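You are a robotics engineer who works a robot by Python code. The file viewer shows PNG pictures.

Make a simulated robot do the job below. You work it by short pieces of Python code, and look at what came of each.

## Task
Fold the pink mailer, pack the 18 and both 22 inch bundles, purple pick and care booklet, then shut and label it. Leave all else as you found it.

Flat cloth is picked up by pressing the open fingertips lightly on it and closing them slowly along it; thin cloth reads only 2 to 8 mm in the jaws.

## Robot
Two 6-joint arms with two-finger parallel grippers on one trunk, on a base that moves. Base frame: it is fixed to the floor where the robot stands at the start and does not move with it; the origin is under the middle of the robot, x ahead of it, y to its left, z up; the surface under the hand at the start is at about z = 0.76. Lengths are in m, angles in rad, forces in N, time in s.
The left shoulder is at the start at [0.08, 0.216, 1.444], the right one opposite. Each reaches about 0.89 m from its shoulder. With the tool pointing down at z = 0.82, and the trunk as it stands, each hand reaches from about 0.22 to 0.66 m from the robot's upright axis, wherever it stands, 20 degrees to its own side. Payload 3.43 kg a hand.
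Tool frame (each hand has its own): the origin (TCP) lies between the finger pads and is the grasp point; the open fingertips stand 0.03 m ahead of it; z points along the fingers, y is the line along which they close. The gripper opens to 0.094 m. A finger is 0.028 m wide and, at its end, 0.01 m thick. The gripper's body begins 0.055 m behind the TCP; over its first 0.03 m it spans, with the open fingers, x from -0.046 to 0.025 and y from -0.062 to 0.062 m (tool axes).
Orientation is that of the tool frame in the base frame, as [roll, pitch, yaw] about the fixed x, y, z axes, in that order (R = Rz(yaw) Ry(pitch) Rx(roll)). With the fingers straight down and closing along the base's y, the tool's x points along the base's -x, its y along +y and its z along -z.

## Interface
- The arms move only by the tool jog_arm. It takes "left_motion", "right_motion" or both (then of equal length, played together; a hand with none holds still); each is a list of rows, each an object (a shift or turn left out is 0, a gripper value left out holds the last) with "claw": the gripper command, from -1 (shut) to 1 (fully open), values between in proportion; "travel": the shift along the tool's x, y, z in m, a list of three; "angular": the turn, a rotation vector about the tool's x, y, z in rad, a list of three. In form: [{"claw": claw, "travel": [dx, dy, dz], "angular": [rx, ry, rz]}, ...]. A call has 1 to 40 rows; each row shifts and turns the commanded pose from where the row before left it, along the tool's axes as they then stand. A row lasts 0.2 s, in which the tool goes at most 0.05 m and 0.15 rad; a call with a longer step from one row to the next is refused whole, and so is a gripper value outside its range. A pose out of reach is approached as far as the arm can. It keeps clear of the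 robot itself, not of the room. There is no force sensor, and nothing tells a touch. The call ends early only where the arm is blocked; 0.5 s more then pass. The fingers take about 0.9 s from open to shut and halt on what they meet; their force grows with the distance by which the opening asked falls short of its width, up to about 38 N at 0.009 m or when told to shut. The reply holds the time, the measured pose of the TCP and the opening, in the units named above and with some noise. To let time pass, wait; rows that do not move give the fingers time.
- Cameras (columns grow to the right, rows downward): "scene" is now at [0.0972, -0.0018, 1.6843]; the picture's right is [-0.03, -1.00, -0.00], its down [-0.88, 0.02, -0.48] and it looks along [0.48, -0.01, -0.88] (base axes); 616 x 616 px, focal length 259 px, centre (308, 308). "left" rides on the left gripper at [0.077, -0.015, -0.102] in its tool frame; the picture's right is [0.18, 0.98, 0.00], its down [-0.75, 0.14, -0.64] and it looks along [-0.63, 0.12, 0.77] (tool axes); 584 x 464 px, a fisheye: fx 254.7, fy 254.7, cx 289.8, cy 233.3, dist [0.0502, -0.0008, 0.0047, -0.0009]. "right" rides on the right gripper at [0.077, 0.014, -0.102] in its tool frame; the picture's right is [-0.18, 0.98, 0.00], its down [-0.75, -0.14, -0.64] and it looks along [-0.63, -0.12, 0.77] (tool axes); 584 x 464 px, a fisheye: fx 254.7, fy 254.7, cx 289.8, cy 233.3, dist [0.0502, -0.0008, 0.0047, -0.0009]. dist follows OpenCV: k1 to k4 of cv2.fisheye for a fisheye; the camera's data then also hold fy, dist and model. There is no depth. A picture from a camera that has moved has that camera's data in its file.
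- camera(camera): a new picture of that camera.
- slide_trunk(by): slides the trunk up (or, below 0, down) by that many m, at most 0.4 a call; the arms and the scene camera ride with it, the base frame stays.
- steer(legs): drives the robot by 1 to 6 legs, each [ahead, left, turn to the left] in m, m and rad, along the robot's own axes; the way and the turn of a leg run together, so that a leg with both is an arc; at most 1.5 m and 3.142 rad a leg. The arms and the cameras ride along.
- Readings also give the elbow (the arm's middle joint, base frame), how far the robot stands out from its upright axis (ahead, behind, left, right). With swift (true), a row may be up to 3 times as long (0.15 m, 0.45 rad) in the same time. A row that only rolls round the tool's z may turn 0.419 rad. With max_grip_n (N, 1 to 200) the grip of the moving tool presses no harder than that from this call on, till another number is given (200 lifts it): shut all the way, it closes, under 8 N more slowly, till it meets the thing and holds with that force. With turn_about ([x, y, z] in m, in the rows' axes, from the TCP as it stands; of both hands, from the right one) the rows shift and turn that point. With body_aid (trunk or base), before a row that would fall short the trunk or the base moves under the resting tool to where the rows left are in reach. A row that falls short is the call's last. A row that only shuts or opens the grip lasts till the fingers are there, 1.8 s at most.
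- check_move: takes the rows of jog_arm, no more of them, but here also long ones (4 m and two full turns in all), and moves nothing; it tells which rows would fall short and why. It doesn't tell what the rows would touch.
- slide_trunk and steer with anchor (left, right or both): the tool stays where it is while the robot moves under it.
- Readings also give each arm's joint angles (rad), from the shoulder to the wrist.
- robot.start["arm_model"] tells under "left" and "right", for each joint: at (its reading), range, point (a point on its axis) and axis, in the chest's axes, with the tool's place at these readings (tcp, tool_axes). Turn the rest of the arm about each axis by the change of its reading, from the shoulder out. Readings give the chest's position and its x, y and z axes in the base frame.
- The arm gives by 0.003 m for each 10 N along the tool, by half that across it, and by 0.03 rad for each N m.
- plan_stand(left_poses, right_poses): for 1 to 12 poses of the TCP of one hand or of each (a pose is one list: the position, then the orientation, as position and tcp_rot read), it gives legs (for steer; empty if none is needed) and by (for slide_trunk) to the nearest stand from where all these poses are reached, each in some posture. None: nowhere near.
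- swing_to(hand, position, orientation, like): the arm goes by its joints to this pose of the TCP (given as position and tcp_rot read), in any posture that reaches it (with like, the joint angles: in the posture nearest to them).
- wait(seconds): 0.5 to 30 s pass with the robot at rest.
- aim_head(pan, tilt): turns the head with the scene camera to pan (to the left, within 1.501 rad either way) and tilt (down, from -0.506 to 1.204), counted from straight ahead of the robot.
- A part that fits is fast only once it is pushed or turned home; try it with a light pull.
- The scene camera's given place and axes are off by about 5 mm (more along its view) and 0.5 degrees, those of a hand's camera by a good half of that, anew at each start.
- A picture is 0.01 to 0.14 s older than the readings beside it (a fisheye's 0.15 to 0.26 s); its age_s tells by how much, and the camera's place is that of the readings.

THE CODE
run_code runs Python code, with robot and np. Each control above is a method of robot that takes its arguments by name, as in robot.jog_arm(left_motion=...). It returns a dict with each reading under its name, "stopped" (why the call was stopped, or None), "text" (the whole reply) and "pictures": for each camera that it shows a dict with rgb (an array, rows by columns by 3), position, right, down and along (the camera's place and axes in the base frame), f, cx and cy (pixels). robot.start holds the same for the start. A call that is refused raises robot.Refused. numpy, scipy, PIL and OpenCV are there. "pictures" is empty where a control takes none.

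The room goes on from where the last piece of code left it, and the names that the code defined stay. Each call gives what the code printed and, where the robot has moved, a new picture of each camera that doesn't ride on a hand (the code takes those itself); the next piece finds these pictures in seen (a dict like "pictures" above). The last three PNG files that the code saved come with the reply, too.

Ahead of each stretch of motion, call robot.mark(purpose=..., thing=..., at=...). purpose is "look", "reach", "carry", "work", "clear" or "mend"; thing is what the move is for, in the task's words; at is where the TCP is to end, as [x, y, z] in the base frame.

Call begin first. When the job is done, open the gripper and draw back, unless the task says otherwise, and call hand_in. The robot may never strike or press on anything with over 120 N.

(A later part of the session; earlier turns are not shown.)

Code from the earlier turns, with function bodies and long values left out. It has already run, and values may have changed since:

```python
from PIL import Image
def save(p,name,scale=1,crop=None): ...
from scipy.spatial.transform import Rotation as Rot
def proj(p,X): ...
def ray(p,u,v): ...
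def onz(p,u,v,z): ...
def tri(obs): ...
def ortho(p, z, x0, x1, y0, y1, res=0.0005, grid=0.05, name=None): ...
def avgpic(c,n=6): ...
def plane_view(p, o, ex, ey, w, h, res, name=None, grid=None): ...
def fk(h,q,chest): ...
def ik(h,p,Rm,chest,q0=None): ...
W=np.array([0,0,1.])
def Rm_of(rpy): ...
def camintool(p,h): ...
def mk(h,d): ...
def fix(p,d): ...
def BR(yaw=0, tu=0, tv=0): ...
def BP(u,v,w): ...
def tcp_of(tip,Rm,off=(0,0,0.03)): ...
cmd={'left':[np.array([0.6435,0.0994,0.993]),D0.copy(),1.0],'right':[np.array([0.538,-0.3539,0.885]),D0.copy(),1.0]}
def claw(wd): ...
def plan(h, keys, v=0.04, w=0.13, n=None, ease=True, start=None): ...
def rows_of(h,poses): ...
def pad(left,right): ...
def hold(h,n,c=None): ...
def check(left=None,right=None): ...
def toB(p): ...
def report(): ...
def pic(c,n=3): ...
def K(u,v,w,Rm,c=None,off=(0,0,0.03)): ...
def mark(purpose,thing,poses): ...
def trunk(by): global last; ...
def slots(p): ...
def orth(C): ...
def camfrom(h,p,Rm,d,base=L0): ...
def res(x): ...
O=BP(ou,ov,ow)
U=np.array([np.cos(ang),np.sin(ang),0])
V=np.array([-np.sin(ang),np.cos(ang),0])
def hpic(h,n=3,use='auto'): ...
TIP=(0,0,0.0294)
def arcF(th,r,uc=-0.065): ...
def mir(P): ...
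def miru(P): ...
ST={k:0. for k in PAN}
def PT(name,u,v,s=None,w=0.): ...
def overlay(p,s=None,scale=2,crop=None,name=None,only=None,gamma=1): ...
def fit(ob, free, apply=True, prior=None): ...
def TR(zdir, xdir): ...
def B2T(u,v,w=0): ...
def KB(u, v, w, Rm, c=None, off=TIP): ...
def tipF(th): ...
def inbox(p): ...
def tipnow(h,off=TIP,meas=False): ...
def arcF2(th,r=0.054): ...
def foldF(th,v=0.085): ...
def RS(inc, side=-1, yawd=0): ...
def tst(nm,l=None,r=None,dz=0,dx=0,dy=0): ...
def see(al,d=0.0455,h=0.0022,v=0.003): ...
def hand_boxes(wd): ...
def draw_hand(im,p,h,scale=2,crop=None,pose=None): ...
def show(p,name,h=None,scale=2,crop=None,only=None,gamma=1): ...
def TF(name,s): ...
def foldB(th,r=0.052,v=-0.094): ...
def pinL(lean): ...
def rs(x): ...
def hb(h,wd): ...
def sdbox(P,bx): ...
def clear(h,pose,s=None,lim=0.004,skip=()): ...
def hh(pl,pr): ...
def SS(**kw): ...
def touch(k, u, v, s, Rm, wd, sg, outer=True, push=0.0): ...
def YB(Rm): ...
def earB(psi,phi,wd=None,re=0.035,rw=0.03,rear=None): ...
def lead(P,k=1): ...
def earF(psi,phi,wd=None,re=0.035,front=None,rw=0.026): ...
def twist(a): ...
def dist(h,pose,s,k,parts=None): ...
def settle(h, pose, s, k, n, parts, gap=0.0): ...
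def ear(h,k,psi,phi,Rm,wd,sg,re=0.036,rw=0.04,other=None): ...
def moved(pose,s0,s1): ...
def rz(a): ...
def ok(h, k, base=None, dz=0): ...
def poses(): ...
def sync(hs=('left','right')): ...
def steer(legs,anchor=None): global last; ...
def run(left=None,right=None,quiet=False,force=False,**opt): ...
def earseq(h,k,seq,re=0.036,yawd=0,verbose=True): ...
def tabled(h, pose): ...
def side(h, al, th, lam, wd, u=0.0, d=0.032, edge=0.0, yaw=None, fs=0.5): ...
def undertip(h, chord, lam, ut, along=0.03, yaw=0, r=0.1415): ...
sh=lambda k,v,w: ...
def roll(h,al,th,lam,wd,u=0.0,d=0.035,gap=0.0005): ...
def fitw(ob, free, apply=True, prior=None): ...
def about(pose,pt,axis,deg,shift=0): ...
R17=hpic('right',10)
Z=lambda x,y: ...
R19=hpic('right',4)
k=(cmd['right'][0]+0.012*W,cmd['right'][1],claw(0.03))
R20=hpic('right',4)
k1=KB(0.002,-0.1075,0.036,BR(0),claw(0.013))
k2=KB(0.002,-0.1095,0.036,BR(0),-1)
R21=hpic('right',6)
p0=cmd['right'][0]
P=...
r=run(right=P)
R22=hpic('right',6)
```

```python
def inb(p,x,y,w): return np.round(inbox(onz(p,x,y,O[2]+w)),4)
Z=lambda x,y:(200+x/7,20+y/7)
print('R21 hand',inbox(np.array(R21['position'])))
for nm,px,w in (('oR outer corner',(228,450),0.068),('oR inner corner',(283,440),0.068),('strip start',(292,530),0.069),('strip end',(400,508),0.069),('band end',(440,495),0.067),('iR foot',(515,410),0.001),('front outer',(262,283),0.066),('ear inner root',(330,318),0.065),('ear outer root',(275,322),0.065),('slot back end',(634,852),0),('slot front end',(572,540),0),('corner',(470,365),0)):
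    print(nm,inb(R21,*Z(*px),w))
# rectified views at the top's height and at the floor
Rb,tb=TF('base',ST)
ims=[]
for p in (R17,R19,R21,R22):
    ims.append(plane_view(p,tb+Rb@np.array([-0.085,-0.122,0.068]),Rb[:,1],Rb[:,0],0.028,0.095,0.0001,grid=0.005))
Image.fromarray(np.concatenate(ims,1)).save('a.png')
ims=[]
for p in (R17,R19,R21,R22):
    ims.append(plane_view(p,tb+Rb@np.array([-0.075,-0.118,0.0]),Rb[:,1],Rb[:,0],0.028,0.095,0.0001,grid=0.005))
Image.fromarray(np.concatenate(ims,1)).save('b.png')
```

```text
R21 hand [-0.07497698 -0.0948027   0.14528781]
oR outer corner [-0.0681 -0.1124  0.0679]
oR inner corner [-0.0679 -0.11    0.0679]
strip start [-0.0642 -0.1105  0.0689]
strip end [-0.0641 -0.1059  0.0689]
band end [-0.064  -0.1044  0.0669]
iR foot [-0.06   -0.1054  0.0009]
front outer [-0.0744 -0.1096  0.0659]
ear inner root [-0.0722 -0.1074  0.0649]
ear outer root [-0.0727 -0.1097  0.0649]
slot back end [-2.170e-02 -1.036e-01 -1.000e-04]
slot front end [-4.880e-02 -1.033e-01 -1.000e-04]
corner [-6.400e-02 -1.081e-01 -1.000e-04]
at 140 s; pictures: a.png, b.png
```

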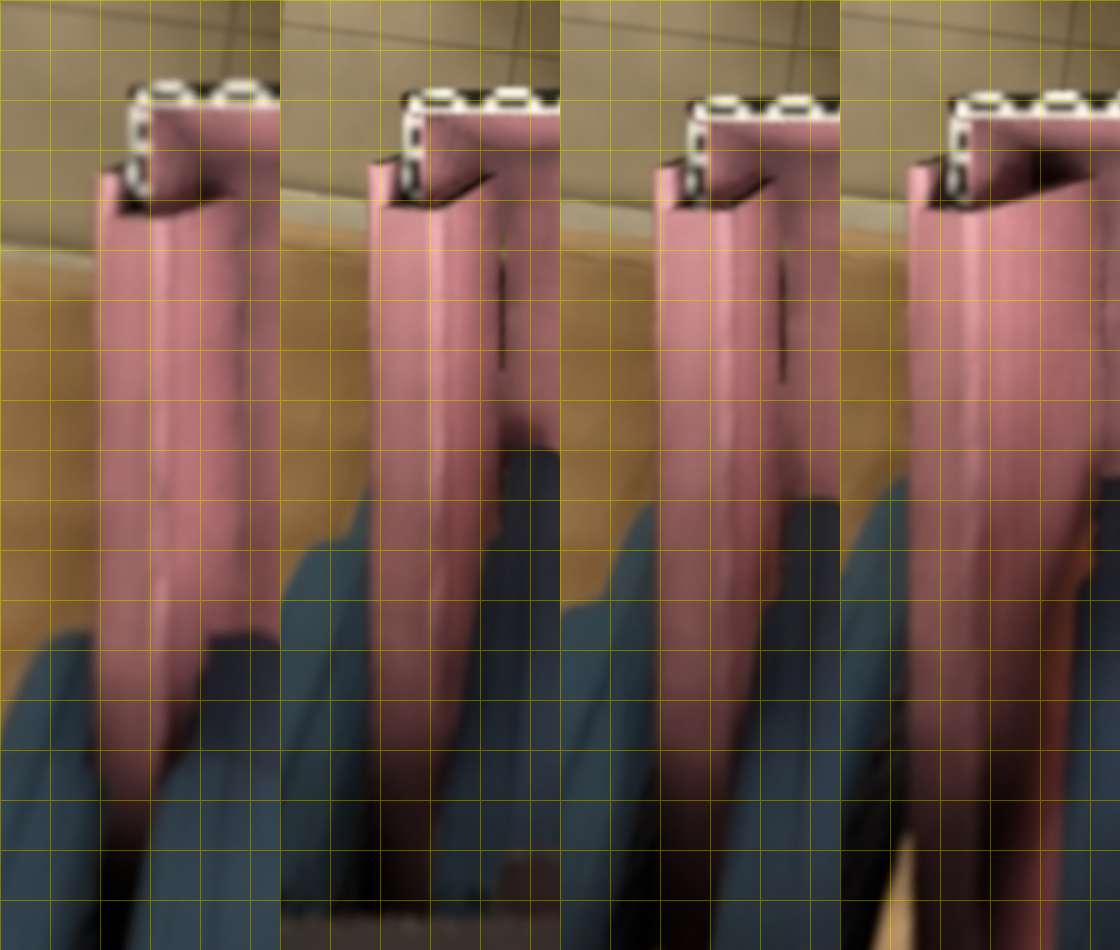

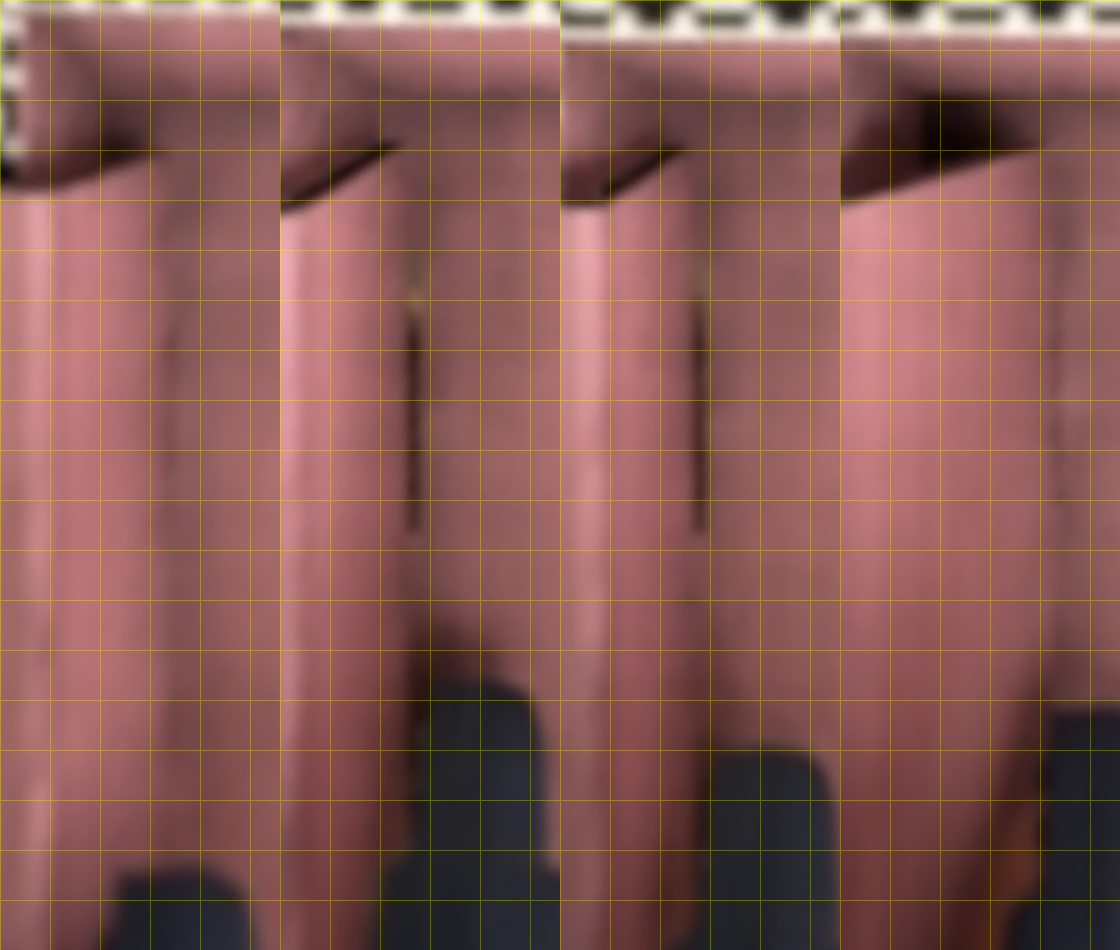

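```python
def RP(sv,gam=38,lean=4):
    # camera side tipped toward the robot by gam, then leaned inward about the wall's length
    B=np.stack([U,V,W],1)
    return B@Rot.from_euler('x',sv*lean,degrees=True).as_matrix()@B.T@BR(0,-gam,0)
Rp=RP(-1); print('up axis in table frame',np.round(np.stack([U,V,W])@(-Rp[:,2]),3))
k1=KB(0.038,-0.108,0.028,Rp,claw(0.021))
k2=KB(0.038,-0.110,0.027,Rp,-1)
k3=KB(0.038,-0.1112,0.006,Rp,-1)
s=SS(oR=90,sR=88,iR=92,front=85)
for k in (k1,KB(0.038,-0.1106,0.019,Rp,claw(0.015))): print(clear('right',k,s,lim=0.012),hh(cmd['left'],k))
P=plan('right',[k1],v=0.012,w=0.12)
P+=[k2,k2,k2]
P+=plan('right',[k3],start=k2,n=6)+[k3]
print(len(P),check(right=P))
mark('work','pink mailer: right inner wall',P); r=run(right=P,max_grip_n=15); print(r['text'][-120:])
R23=hpic('right',6); save(R23,'r.png',2)
```

```text
up axis in table frame [-0.616  0.055  0.786]
{'eFR:fin+': 10.8, 'eBR:tip-': 6.4, 'eBR:fin-': 5.5, 'oR:tip-': 5.7, 'oR:fin-': 4.7, 'sR:fin+': 10.7, 'sR:fin-': 3.9, 'iR:tip+': 8.3, 'iR:fin+': 9.5, 'iR:tip-': 10.3, 'iR:fin-': 9.3, 'iR:body': 11.7} (0.153, ('tip+', 'body'))
{'base:tip+': 10.2, 'eFR:fin+': 3.4, 'eFR:body': 6.8, 'eBR:tip+': 7.0, 'eBR:fin+': 8.7, 'eBR:tip-': 5.9, 'eBR:fin-': 4.5, 'oR:tip+': 7.5, 'oR:fin+': 8.6, 'oR:tip-': 5.3, 'oR:fin-': 3.6, 'oR:body': 3.2, 'sR:fin+': 5.7, 'sR:fin-': 2.8, 'sR:body': 3.5, 'iR:tip+': 2.8, 'iR:fin+': 4.0, 'iR:tip-': 10.0, 'iR:fin-': 8.3, 'iR:body': 2.7} (0.152, ('tip+', 'body'))
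18 every row is in reach
left tip(box) [-0.1114  0.1038  0.0307] meas-cmd [0.0019 0.0008 0.0033] rot err [-0.9 -0.5  0.3] w 0.0048 q [ 0.45  0.31  0.    0.78  1.19 -1.68  1.06]
right tip(box) [-0.1122 -0.0986  0.0187] meas-cmd [ 0.0007 -0.0008  0.0131] rot err [0.9 0.2 0.3] w 0.0147 q [-0.5  -0.07  0.    1.63 -0.25 -0.94  0.32]
chest [-0.1001, 0.0214, 1.3689] t 143.9
89]
chest axes: [[1.0, -0.0002, 0.0029], [0.0002, 1.0, 0.0008], [-0.0029, -0.0008, 1.0]]
head pan, tilt: [-0.026, 1.072]
at 144 s; pictures: scene, r.png
```

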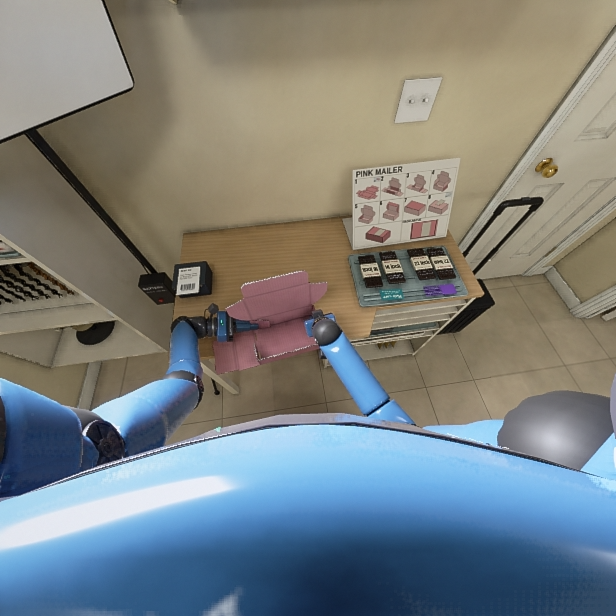

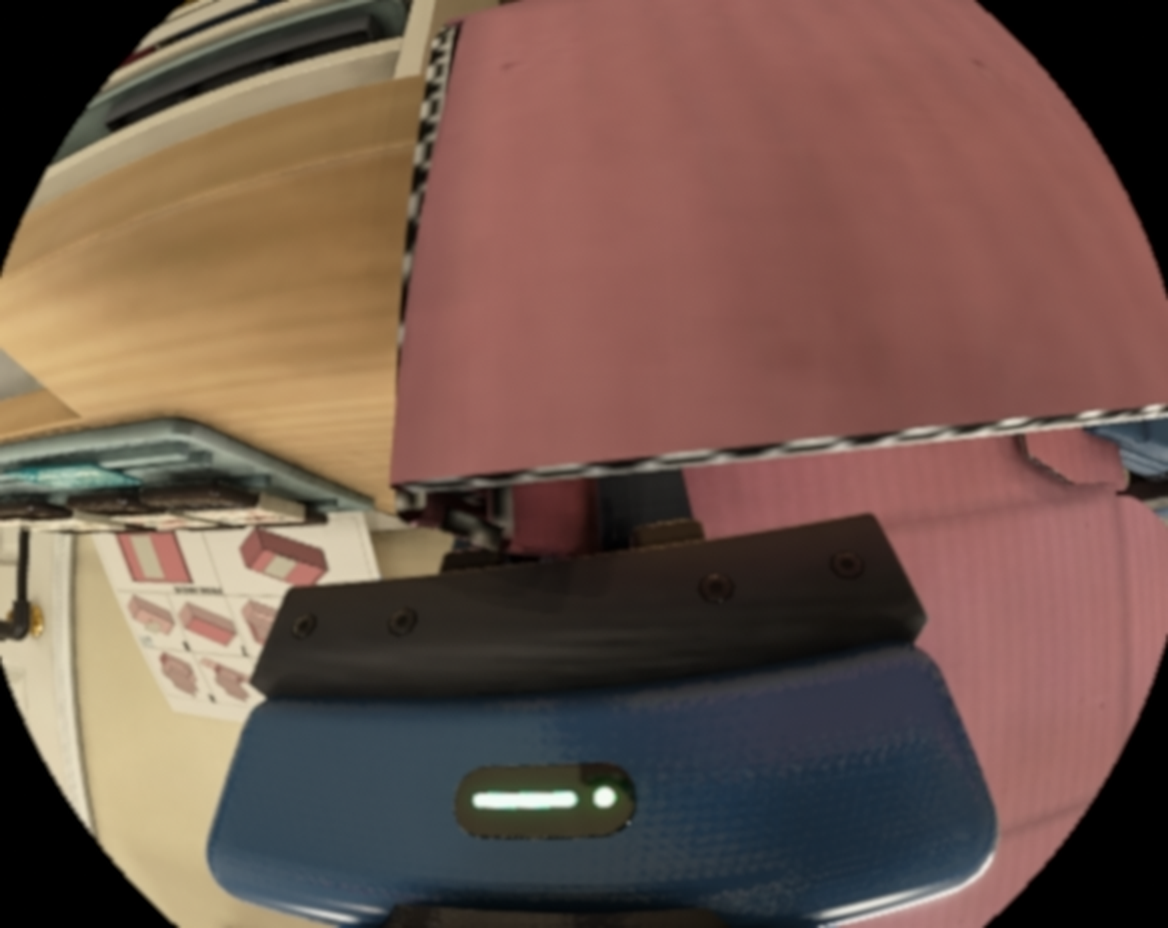

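```python
R23=hpic('right',10)
a=np.asarray(R23['rgb']).astype(float)[225:300,185:310]; a=np.clip(a/140,0,1)**0.6
Image.fromarray((a*255).astype(np.uint8)).resize((1250,750),Image.BICUBIC).save('r2.png')
ST.update(oR=90,sR=88,iR=92,front=85)
show(R23,'r.png','right',scale=10,crop=(185,225,310,300),only=['oR','sR','iR','front'],gamma=0.6)
```

```text
at 144 s; pictures: r2.png, r.png
```

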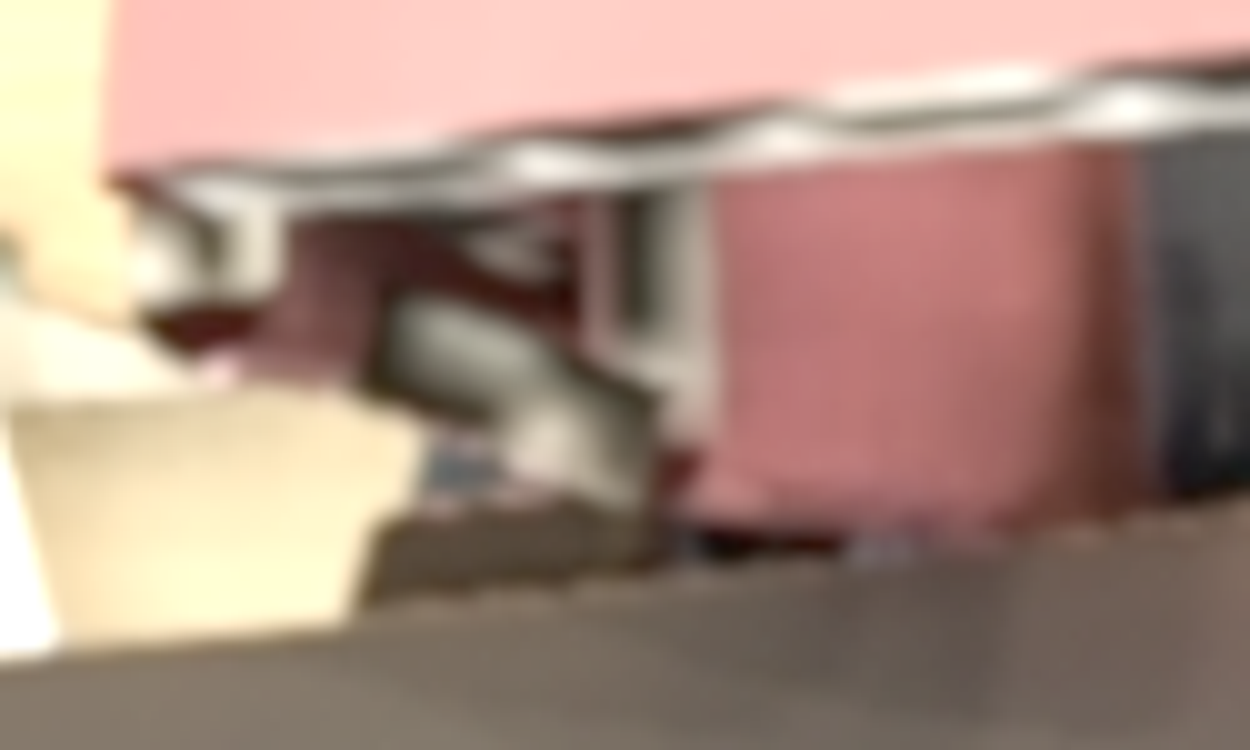

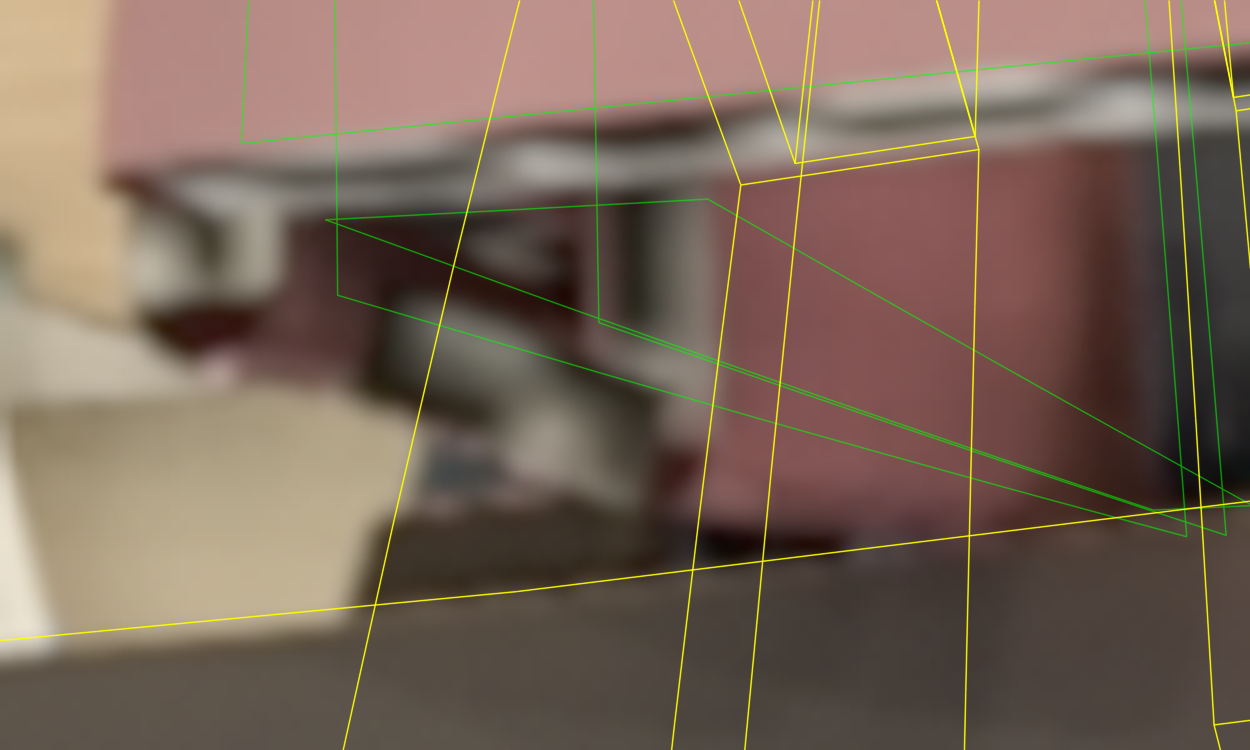

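```python
def onu(p,x,y,u):
    Rb,tb=TF('base',ST); o=Rb.T@(np.array(p['position'])-tb); d=Rb.T@ray(p,x,y); return np.round(o+d*(u-o[0])/d[0],4)
Z=lambda x,y:(185+x/10,225+y/10)
print('cam',np.round(inbox(np.array(R23['position'])),4))
for nm,px,u in (('strip outer-low',(385,285),-0.0645),('strip outer-top',(360,385),-0.0645),('strip inner-low',(660,400),-0.0645),('strip inner-top',(650,520),-0.0645),('iR left',(595,250),-0.0645),('iR right',(715,250),-0.0645),('iR top',(700,450),-0.0645),('oR top outer',(200,380),-0.068),('oR top',(330,385),-0.068),('front top',(300,175),-0.073),('front corner',(105,180),-0.073),('ear root',(200,305),-0.068)):
    print(nm,onu(R23,*Z(*px),u))
Rb,tb=TF('base',ST)
im=plane_view(R23,tb+Rb@np.array([-0.0645,-0.095,0.08]),-Rb[:,1],-Rb[:,2],0.025,0.02,0.000025,grid=0.005)
Image.fromarray((255*np.clip(im/150,0,1)**0.6).astype(np.uint8)).save('a.png')
```

```text
cam [-0.1024 -0.095   0.0726]
strip outer-low [-0.0645 -0.1109  0.0665]
strip outer-top [-0.0645 -0.1114  0.0681]
strip inner-low [-0.0645 -0.1064  0.0687]
strip inner-top [-0.0645 -0.1066  0.0706]
iR left [-0.0645 -0.1073  0.0663]
iR right [-0.0645 -0.1054  0.0664]
iR top [-0.0645 -0.1058  0.0695]
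oR top outer [-0.068  -0.1125  0.0683]
oR top [-0.068  -0.1104  0.0685]
front top [-0.073  -0.1085  0.0664]
front corner [-0.073  -0.1113  0.0662]
ear root [-0.068  -0.1125  0.0672]
at 144 s; pictures: a.png
```

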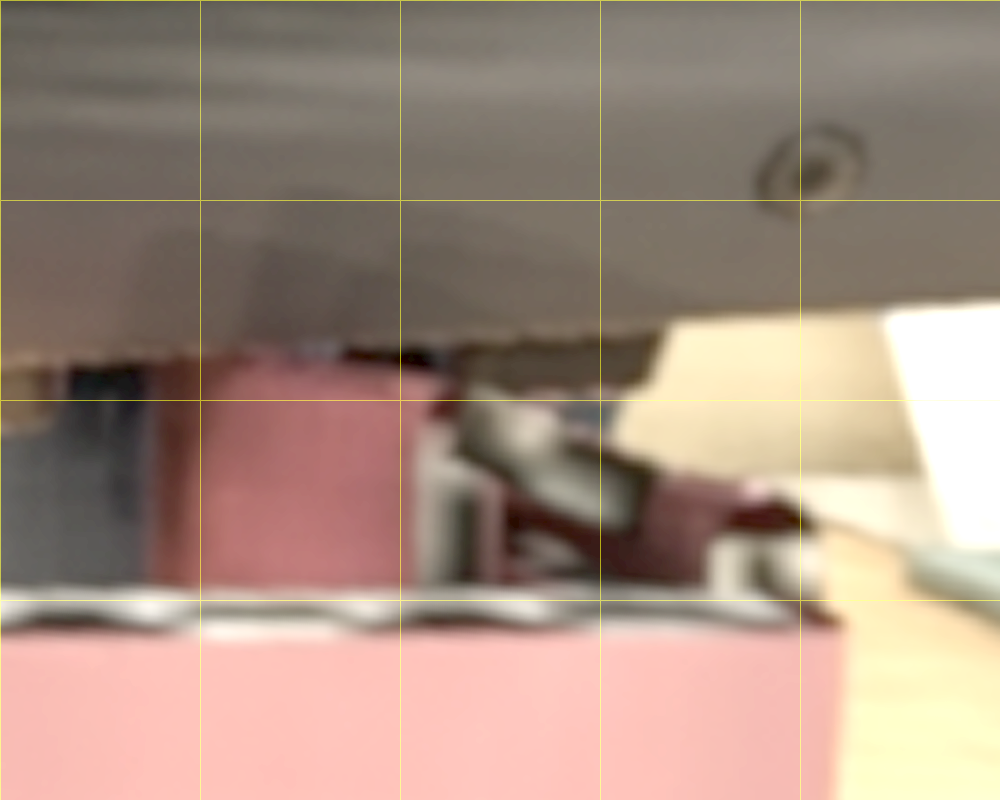

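```python
def section(p,name,sv=-1,u=-0.0645):
    Rb,tb=TF('base',ST)
    im=plane_view(p,tb+Rb@np.array([u,sv*0.1075+0.0125,0.078]),-Rb[:,1],-Rb[:,2],0.025,0.016,0.00003,grid=0.005)
    im=(255*np.clip(im/150,0,1)**0.6).astype(np.uint8)
    if name: Image.fromarray(im).save(name)
    return im
k4=KB(0.038,-0.1108,0.002,Rp,-1)
P=hold('right',2)+plan('right',[k4],n=3)+[k4]
mark('work','pink mailer: right inner wall',P); r=run(right=P,max_grip_n=8); print(r['text'][-120:])
R24=hpic('right',10); Image.fromarray(np.concatenate([section(R23,None),section(R24,None)],0)).save('a.png')
```

```text
left tip(box) [-0.1116  0.1039  0.0306] meas-cmd [0.0018 0.0008 0.0033] rot err [-0.8 -0.5  0.1] w 0.0048 q [ 0.45  0.31  0.    0.78  1.19 -1.68  1.06]
right tip(box) [-0.1118 -0.0981  0.0169] meas-cmd [ 0.0016 -0.0005  0.0156] rot err [0.6 1.  0.3] w 0.0152 q [-0.5  -0.06  0.    1.62 -0.24 -0.95  0.32]
chest [-0.1003, 0.0214, 1.369] t 145.2
69]
chest axes: [[1.0, -0.0003, 0.0031], [0.0003, 1.0, 0.0008], [-0.0031, -0.0008, 1.0]]
head pan, tilt: [-0.026, 1.072]
at 146 s; pictures: scene, a.png
```

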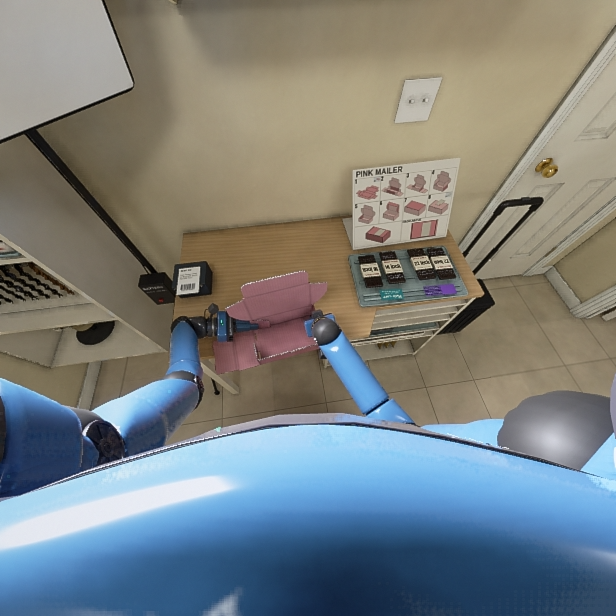

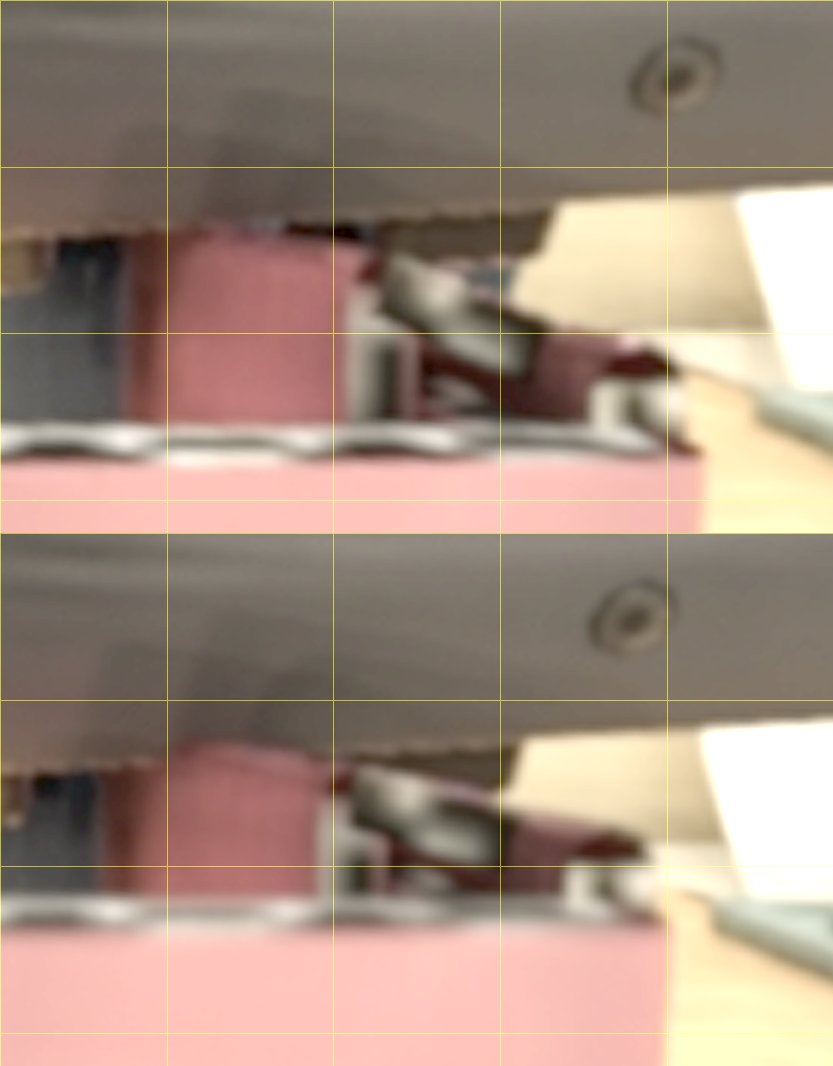

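```python
k5=KB(0.038,-0.1105,0.003,Rp,claw(0.019))
P=[k5]*4
mark('work','pink mailer: right inner wall',P); r=run(right=P,max_grip_n=15); print(r['text'][-120:])
R25=hpic('right',10); Image.fromarray(np.concatenate([section(R24,None),section(R25,None)],0)).save('a.png')
S25=pic('scene',8); save(S25,'s.png',12,(280,295,345,365))
```

```text
left tip(box) [-0.1116  0.104   0.0305] meas-cmd [0.0017 0.0009 0.0033] rot err [-0.6 -0.5  0.3] w 0.0048 q [ 0.45  0.3   0.    0.79  1.19 -1.68  1.06]
right tip(box) [-0.1124 -0.0971  0.0135] meas-cmd [ 0.0011 -0.0002  0.0112] rot err [0.7 1.2 1.1] w 0.0222 q [-0.5  -0.06  0.    1.62 -0.23 -0.95  0.3 ]
chest [-0.0999, 0.0215, 1.3689] t 147.3
89]
chest axes: [[1.0, -0.0001, 0.0028], [0.0001, 1.0, 0.0007], [-0.0028, -0.0007, 1.0]]
head pan, tilt: [-0.026, 1.072]
at 147 s; pictures: scene, a.png, s.png
```

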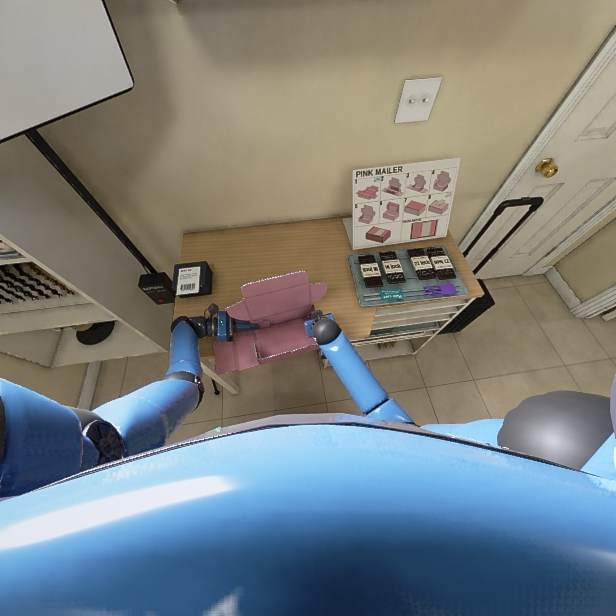

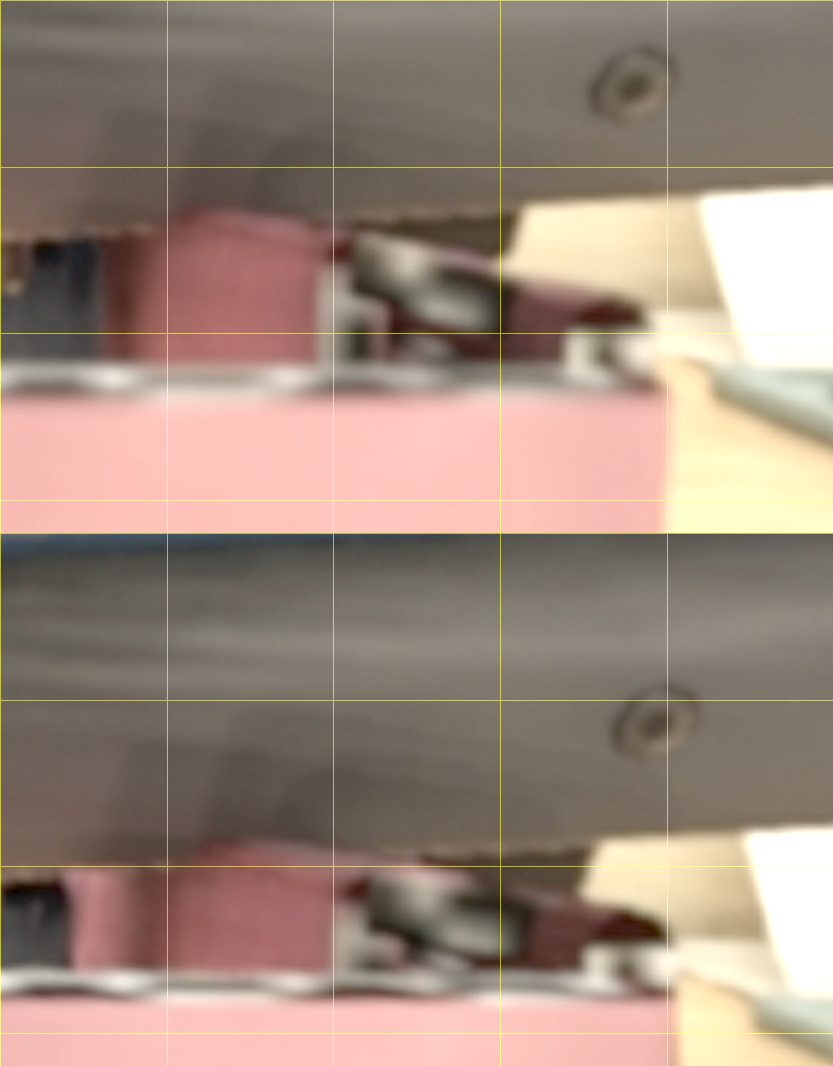

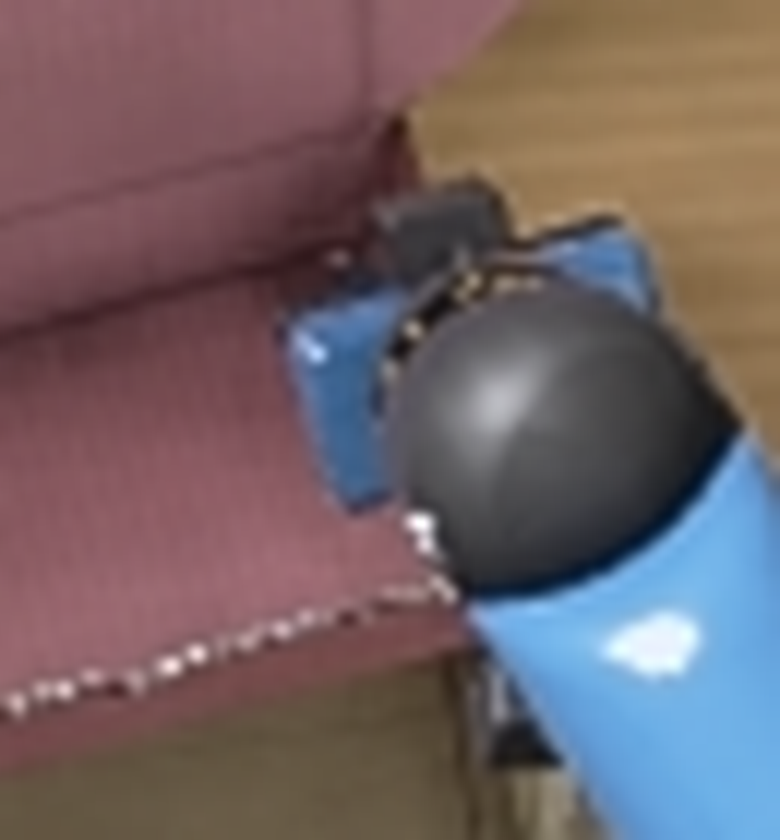

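```python
k6=KB(0.038,-0.1108,0.0,Rp,-1)
P=[k6]*5
mark('work','pink mailer: right inner wall',P); r=run(right=P,max_grip_n=15); print(r['text'][-60:])
R26=hpic('right',10)
k7=KB(0.038,-0.1095,0.001,Rp,claw(0.026))
k8=KB(0.036,-0.109,0.026,Rp,claw(0.026))
P=[k7]*3+plan('right',[k8],start=k7,n=4)
mark('clear','pink mailer: right inner wall',P); r=run(right=P); print(r['text'][-60:])
R27=hpic('right',10); Image.fromarray(np.concatenate([section(R26,None),section(R27,None)],0)).save('a.png'); save(R27,'r.png',2)
```

```text
left tip(box) [-0.1116  0.104   0.0307] meas-cmd [0.0017 0.0009 0.0034] rot err [-0.6 -0.6  0.3] w 0.0048 q [ 0.45  0.3   0.    0.78  1.19 -1.68  1.06]
right tip(box) [-0.1123 -0.0989  0.0133] meas-cmd [ 0.0012 -0.0012  0.0141] rot err [ 0.4  1.4 -0.1] w 0.0153 q [-0.51 -0.06  0.    1.61 -0.25 -0.96  0.32]
chest [-0.1005, 0.0212, 1.3689] t 148.3
01], [-0.0032, -0.001, 1.0]]
head pan, tilt: [-0.026, 1.072]
left tip(box) [-0.1114  0.1041  0.0306] meas-cmd [0.002  0.001  0.0033] rot err [-0.7 -0.3  0.2] w 0.0048 q [ 0.44  0.3   0.    0.8   1.19 -1.69  1.07]
right tip(box) [-0.1146 -0.0962  0.026 ] meas-cmd [0.0005 0.0002 0.0004] rot err [-0.  -0.1  0.1] w 0.0262 q [-0.52 -0.08  0.    1.66 -0.28 -0.97  0.34]
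chest [-0.0978, 0.022, 1.3689] t 150.7
, 0.0], [-0.0012, 0.0, 1.0]]
head pan, tilt: [-0.026, 1.072]
at 151 s; pictures: scene, a.png, r.png
```

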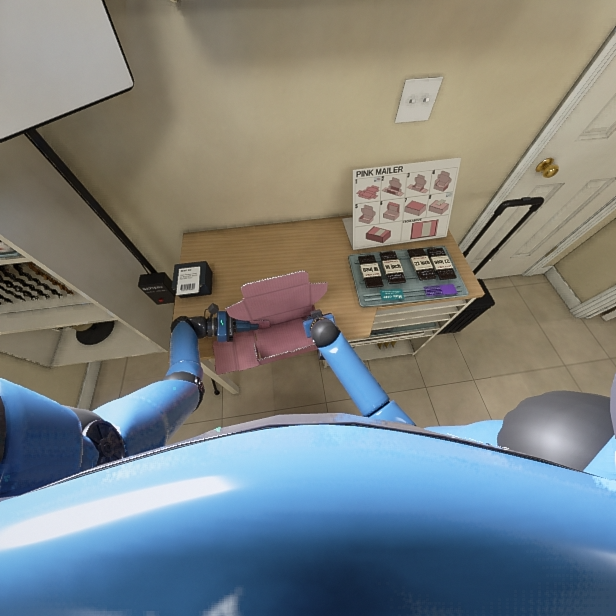

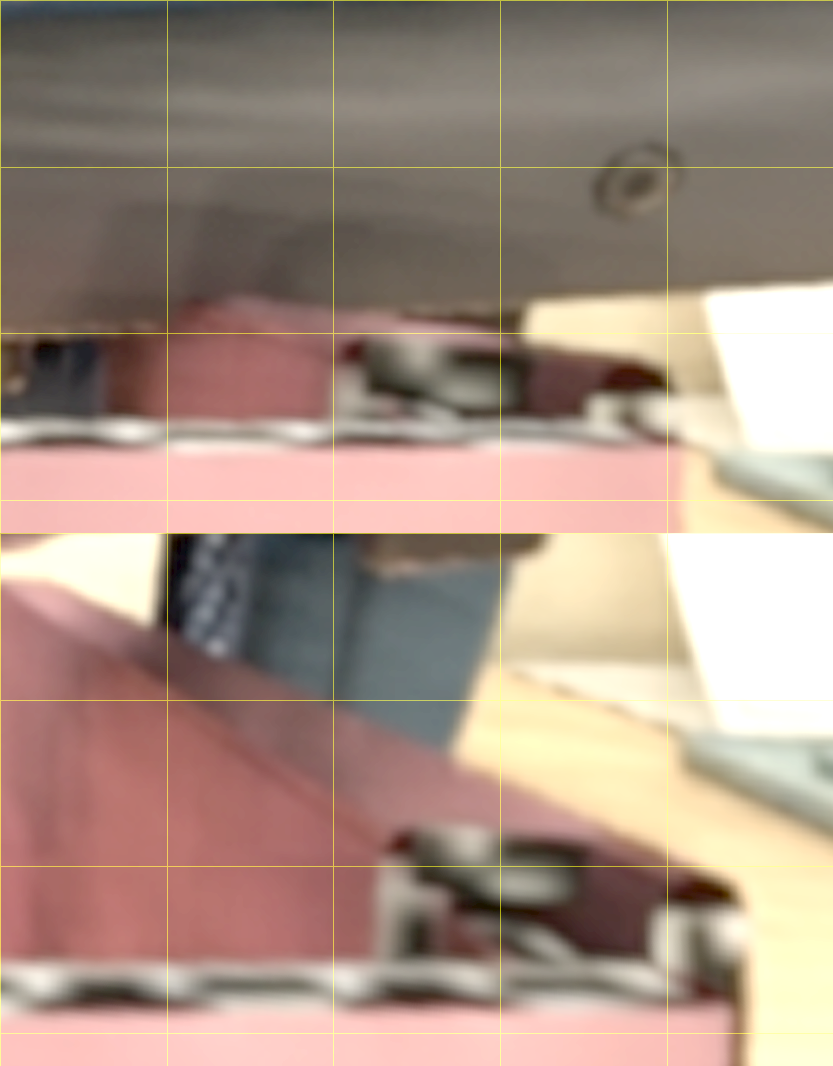

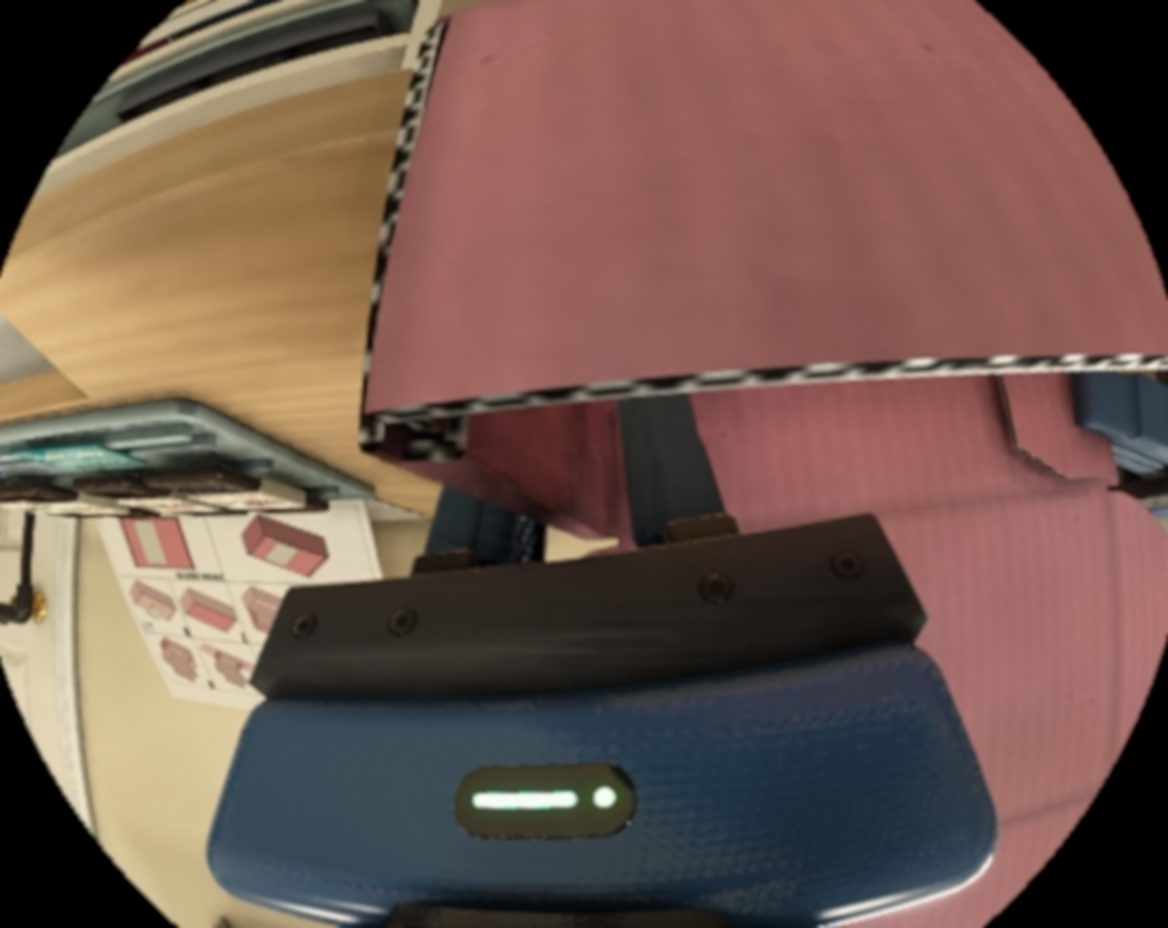

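```python
S27=pic('scene',6); L27=hpic('left')
ST.update(oR=90,sR=83,iR=97,front=85,back=88,eFR=90,eBR=90,eFL=94,eBL=174)
show(L27,'l.png'); show(S27,'s.png',scale=6,crop=(205,255,365,385)); show(R27,'r.png')
print('left tip',np.round(inbox(tipnow('left',meas=True)),4),'right',np.round(inbox(tipnow('right',meas=True)),4)); print({k:round(v,4) for k,v in ST.items()})
```

```text
left tip [0.0648 0.09   0.0307] right [ 0.0366 -0.1088  0.0264]
{'base': 0.0, 'front': 85, 'back': 88, 'lid': 0.1304, 'tuck': 0, 'eFL': 94, 'eFR': 90, 'eBL': 174, 'eBR': 90, 'wL': 0, 'wR': 0, 'oL': 0.0, 'sL': 0.0, 'iL': 0.0, 'oR': 90, 'sR': 83, 'iR': 97, 'du': -0.1646, 'dv': 0.0073, 'yaw': 7.0457, 'dw': 0.0, 'pitch': 0, 'roll': -0.0035}
at 151 s; pictures: l.png, s.png, r.png
```

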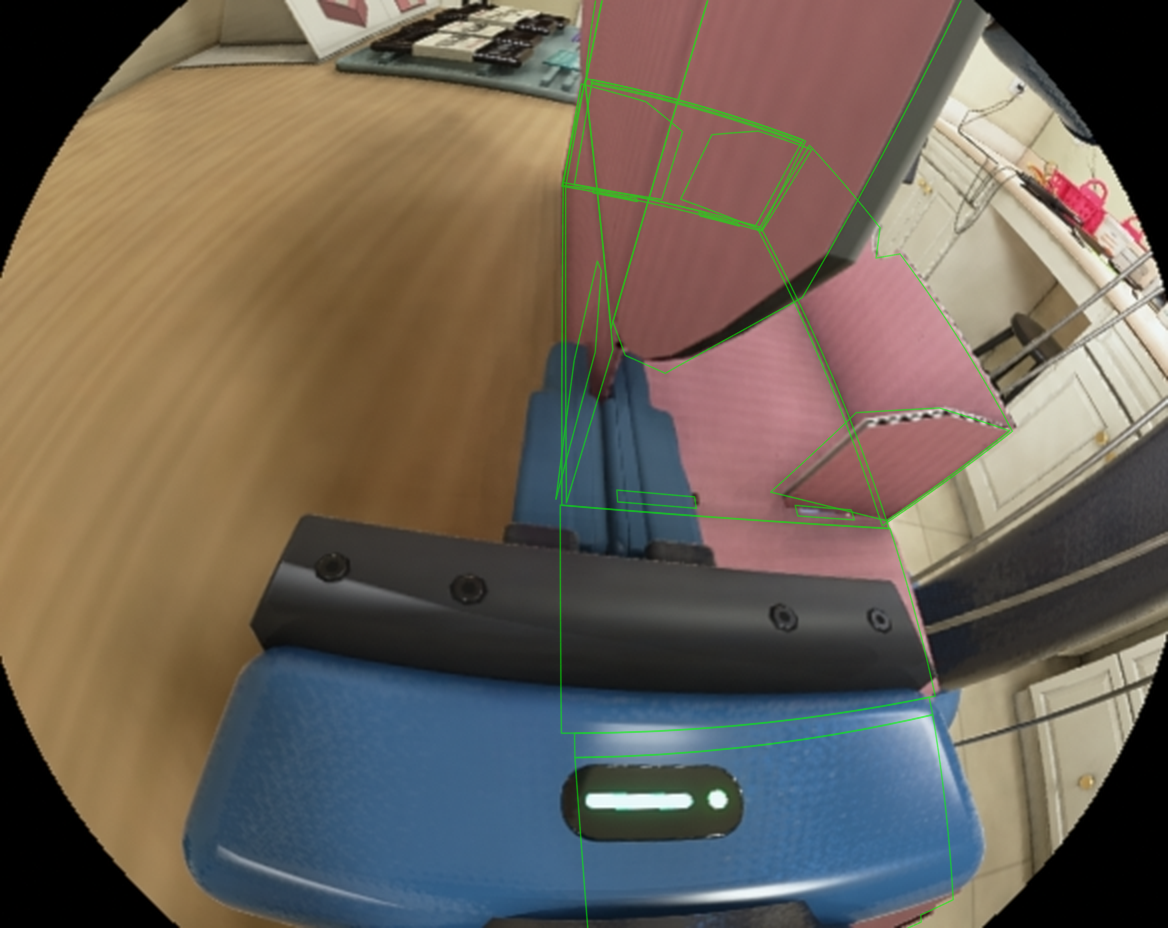

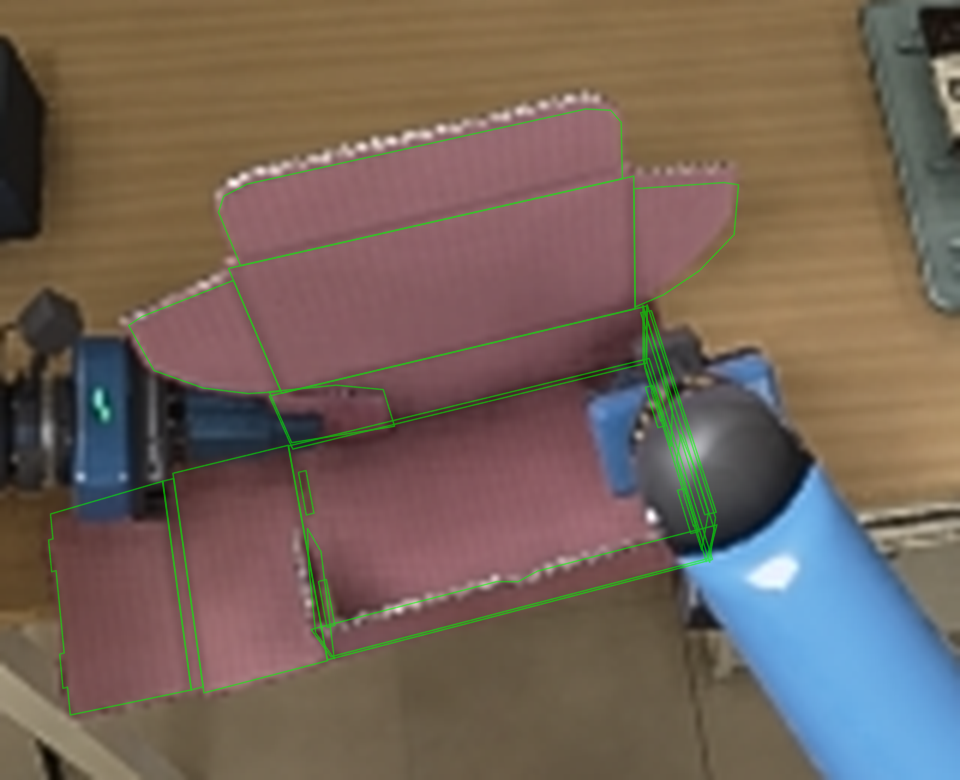

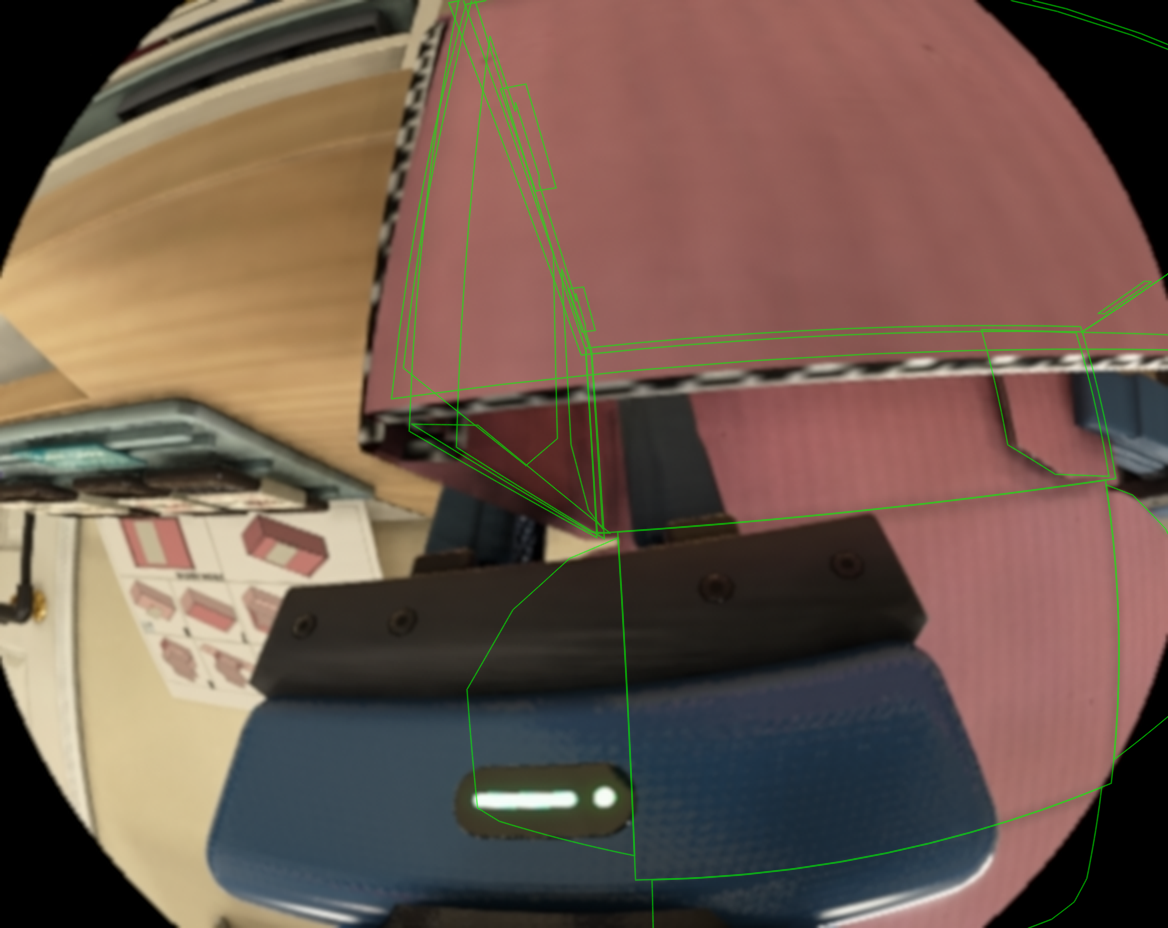

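```python
ST.update(eFL=91,roll=0)
Rh=RP(-1,38,2.0); HOLD=KB(0.036,-0.1104,0.0245,Rh,-1)
rel=[(150,87,17,None,0.031,0.0725),(130,86,18,None,0.031,0.076),(110,85,19,None,0.032,0.080),(94,85,21,None,0.033,0.084),(78,85,24,0.04,0.035,None)]
PIN=HOLD
E3=earseq('left','eBL',rel,re=0.027)
PR=plan('right',[HOLD],n=2); PR=[(p[0],p[1],-1) for p in PR]+[HOLD]
mark('reach','pink mailer: right side wall',PR); run(right=PR,max_grip_n=25,quiet=True)
s0=dict(ST); s1=SS(du=ST['du']+0.028,dv=ST['dv']-0.01)
out=KB(0.062,0.165,0.05,RS(30,1),claw(0.03))
HOLD2=moved(HOLD,s0,s1); ST.update(s1); ST.update(eBL=96,back=85)
print('tip corner',np.round(toB(PT('iL',-0.061,0.2535)),4))
hover=K(-0.2165,toB(PT('iL',-0.045,0.2535))[1]+0.012,0.035,BR(0,0,46),-1)
PL=plan('left',E3+[out,hover],v=0.02,w=0.125)
PR=hold('right',7); PR+=plan('right',[HOLD2],start=PR[-1],n=6)
for i,p in enumerate(PL): print(i,np.round(toB(p[0]+p[1]@np.array(TIP)),3),clear('left',p,dict(s0,eBL=96,back=85) if i<8 else ST,lim=0.008) if i>3 else '')
print(check(PL,PR))
```

```text
150 [0.0647 0.089  0.0301] wd 0.0155 {'eBL:tip+': 0.4, 'eBL:tip-': 2.2, 'eBL:fin-': 1.4} (0.154, ('tip+', 'body'))
130 [0.0639 0.0956 0.0308] wd 0.0241 {'eBL:tip+': 0.5} (0.158, ('tip+', 'body'))
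110 [0.0644 0.1047 0.0324] wd 0.0311 {'eBL:tip+': 0.4} (0.164, ('tip+', 'body'))
94 [0.0662 0.1125 0.0335] wd 0.0355 {'eBL:tip+': 0.3} (0.171, ('tip+', 'body'))
78 [0.0706 0.1212 0.0353] wd 0.04 {'eBL:tip+': 0.4} (0.178, ('tip+', 'body'))
tip corner [-0.2283  0.2414  0.    ]
0 [-0.112  0.104  0.028] 
1 [-0.113  0.114  0.032] 
2 [-0.11   0.133  0.035] 
3 [-0.111  0.151  0.041] 
4 [-0.117  0.168  0.048] {}
5 [-0.128  0.185  0.05 ] {}
6 [-0.14   0.2    0.049] {}
7 [-0.152  0.214  0.049] {}
8 [-0.161  0.222  0.048] {}
9 [-0.168  0.229  0.047] {}
10 [-0.175  0.234  0.046] {}
11 [-0.181  0.239  0.046] {}
12 [-0.186  0.242  0.045] {}
13 [-0.191  0.245  0.043] {}
14 [-0.196  0.248  0.042] {}
15 [-0.2    0.25   0.041] {}
16 [-0.204  0.252  0.04 ] {}
17 [-0.208  0.253  0.039] {}
18 [-0.212  0.255  0.037] {}
19 [-0.215  0.255  0.036] {}
20 [-0.216  0.256  0.035] {}
every row is in reach
at 152 s; pictures: scene
```

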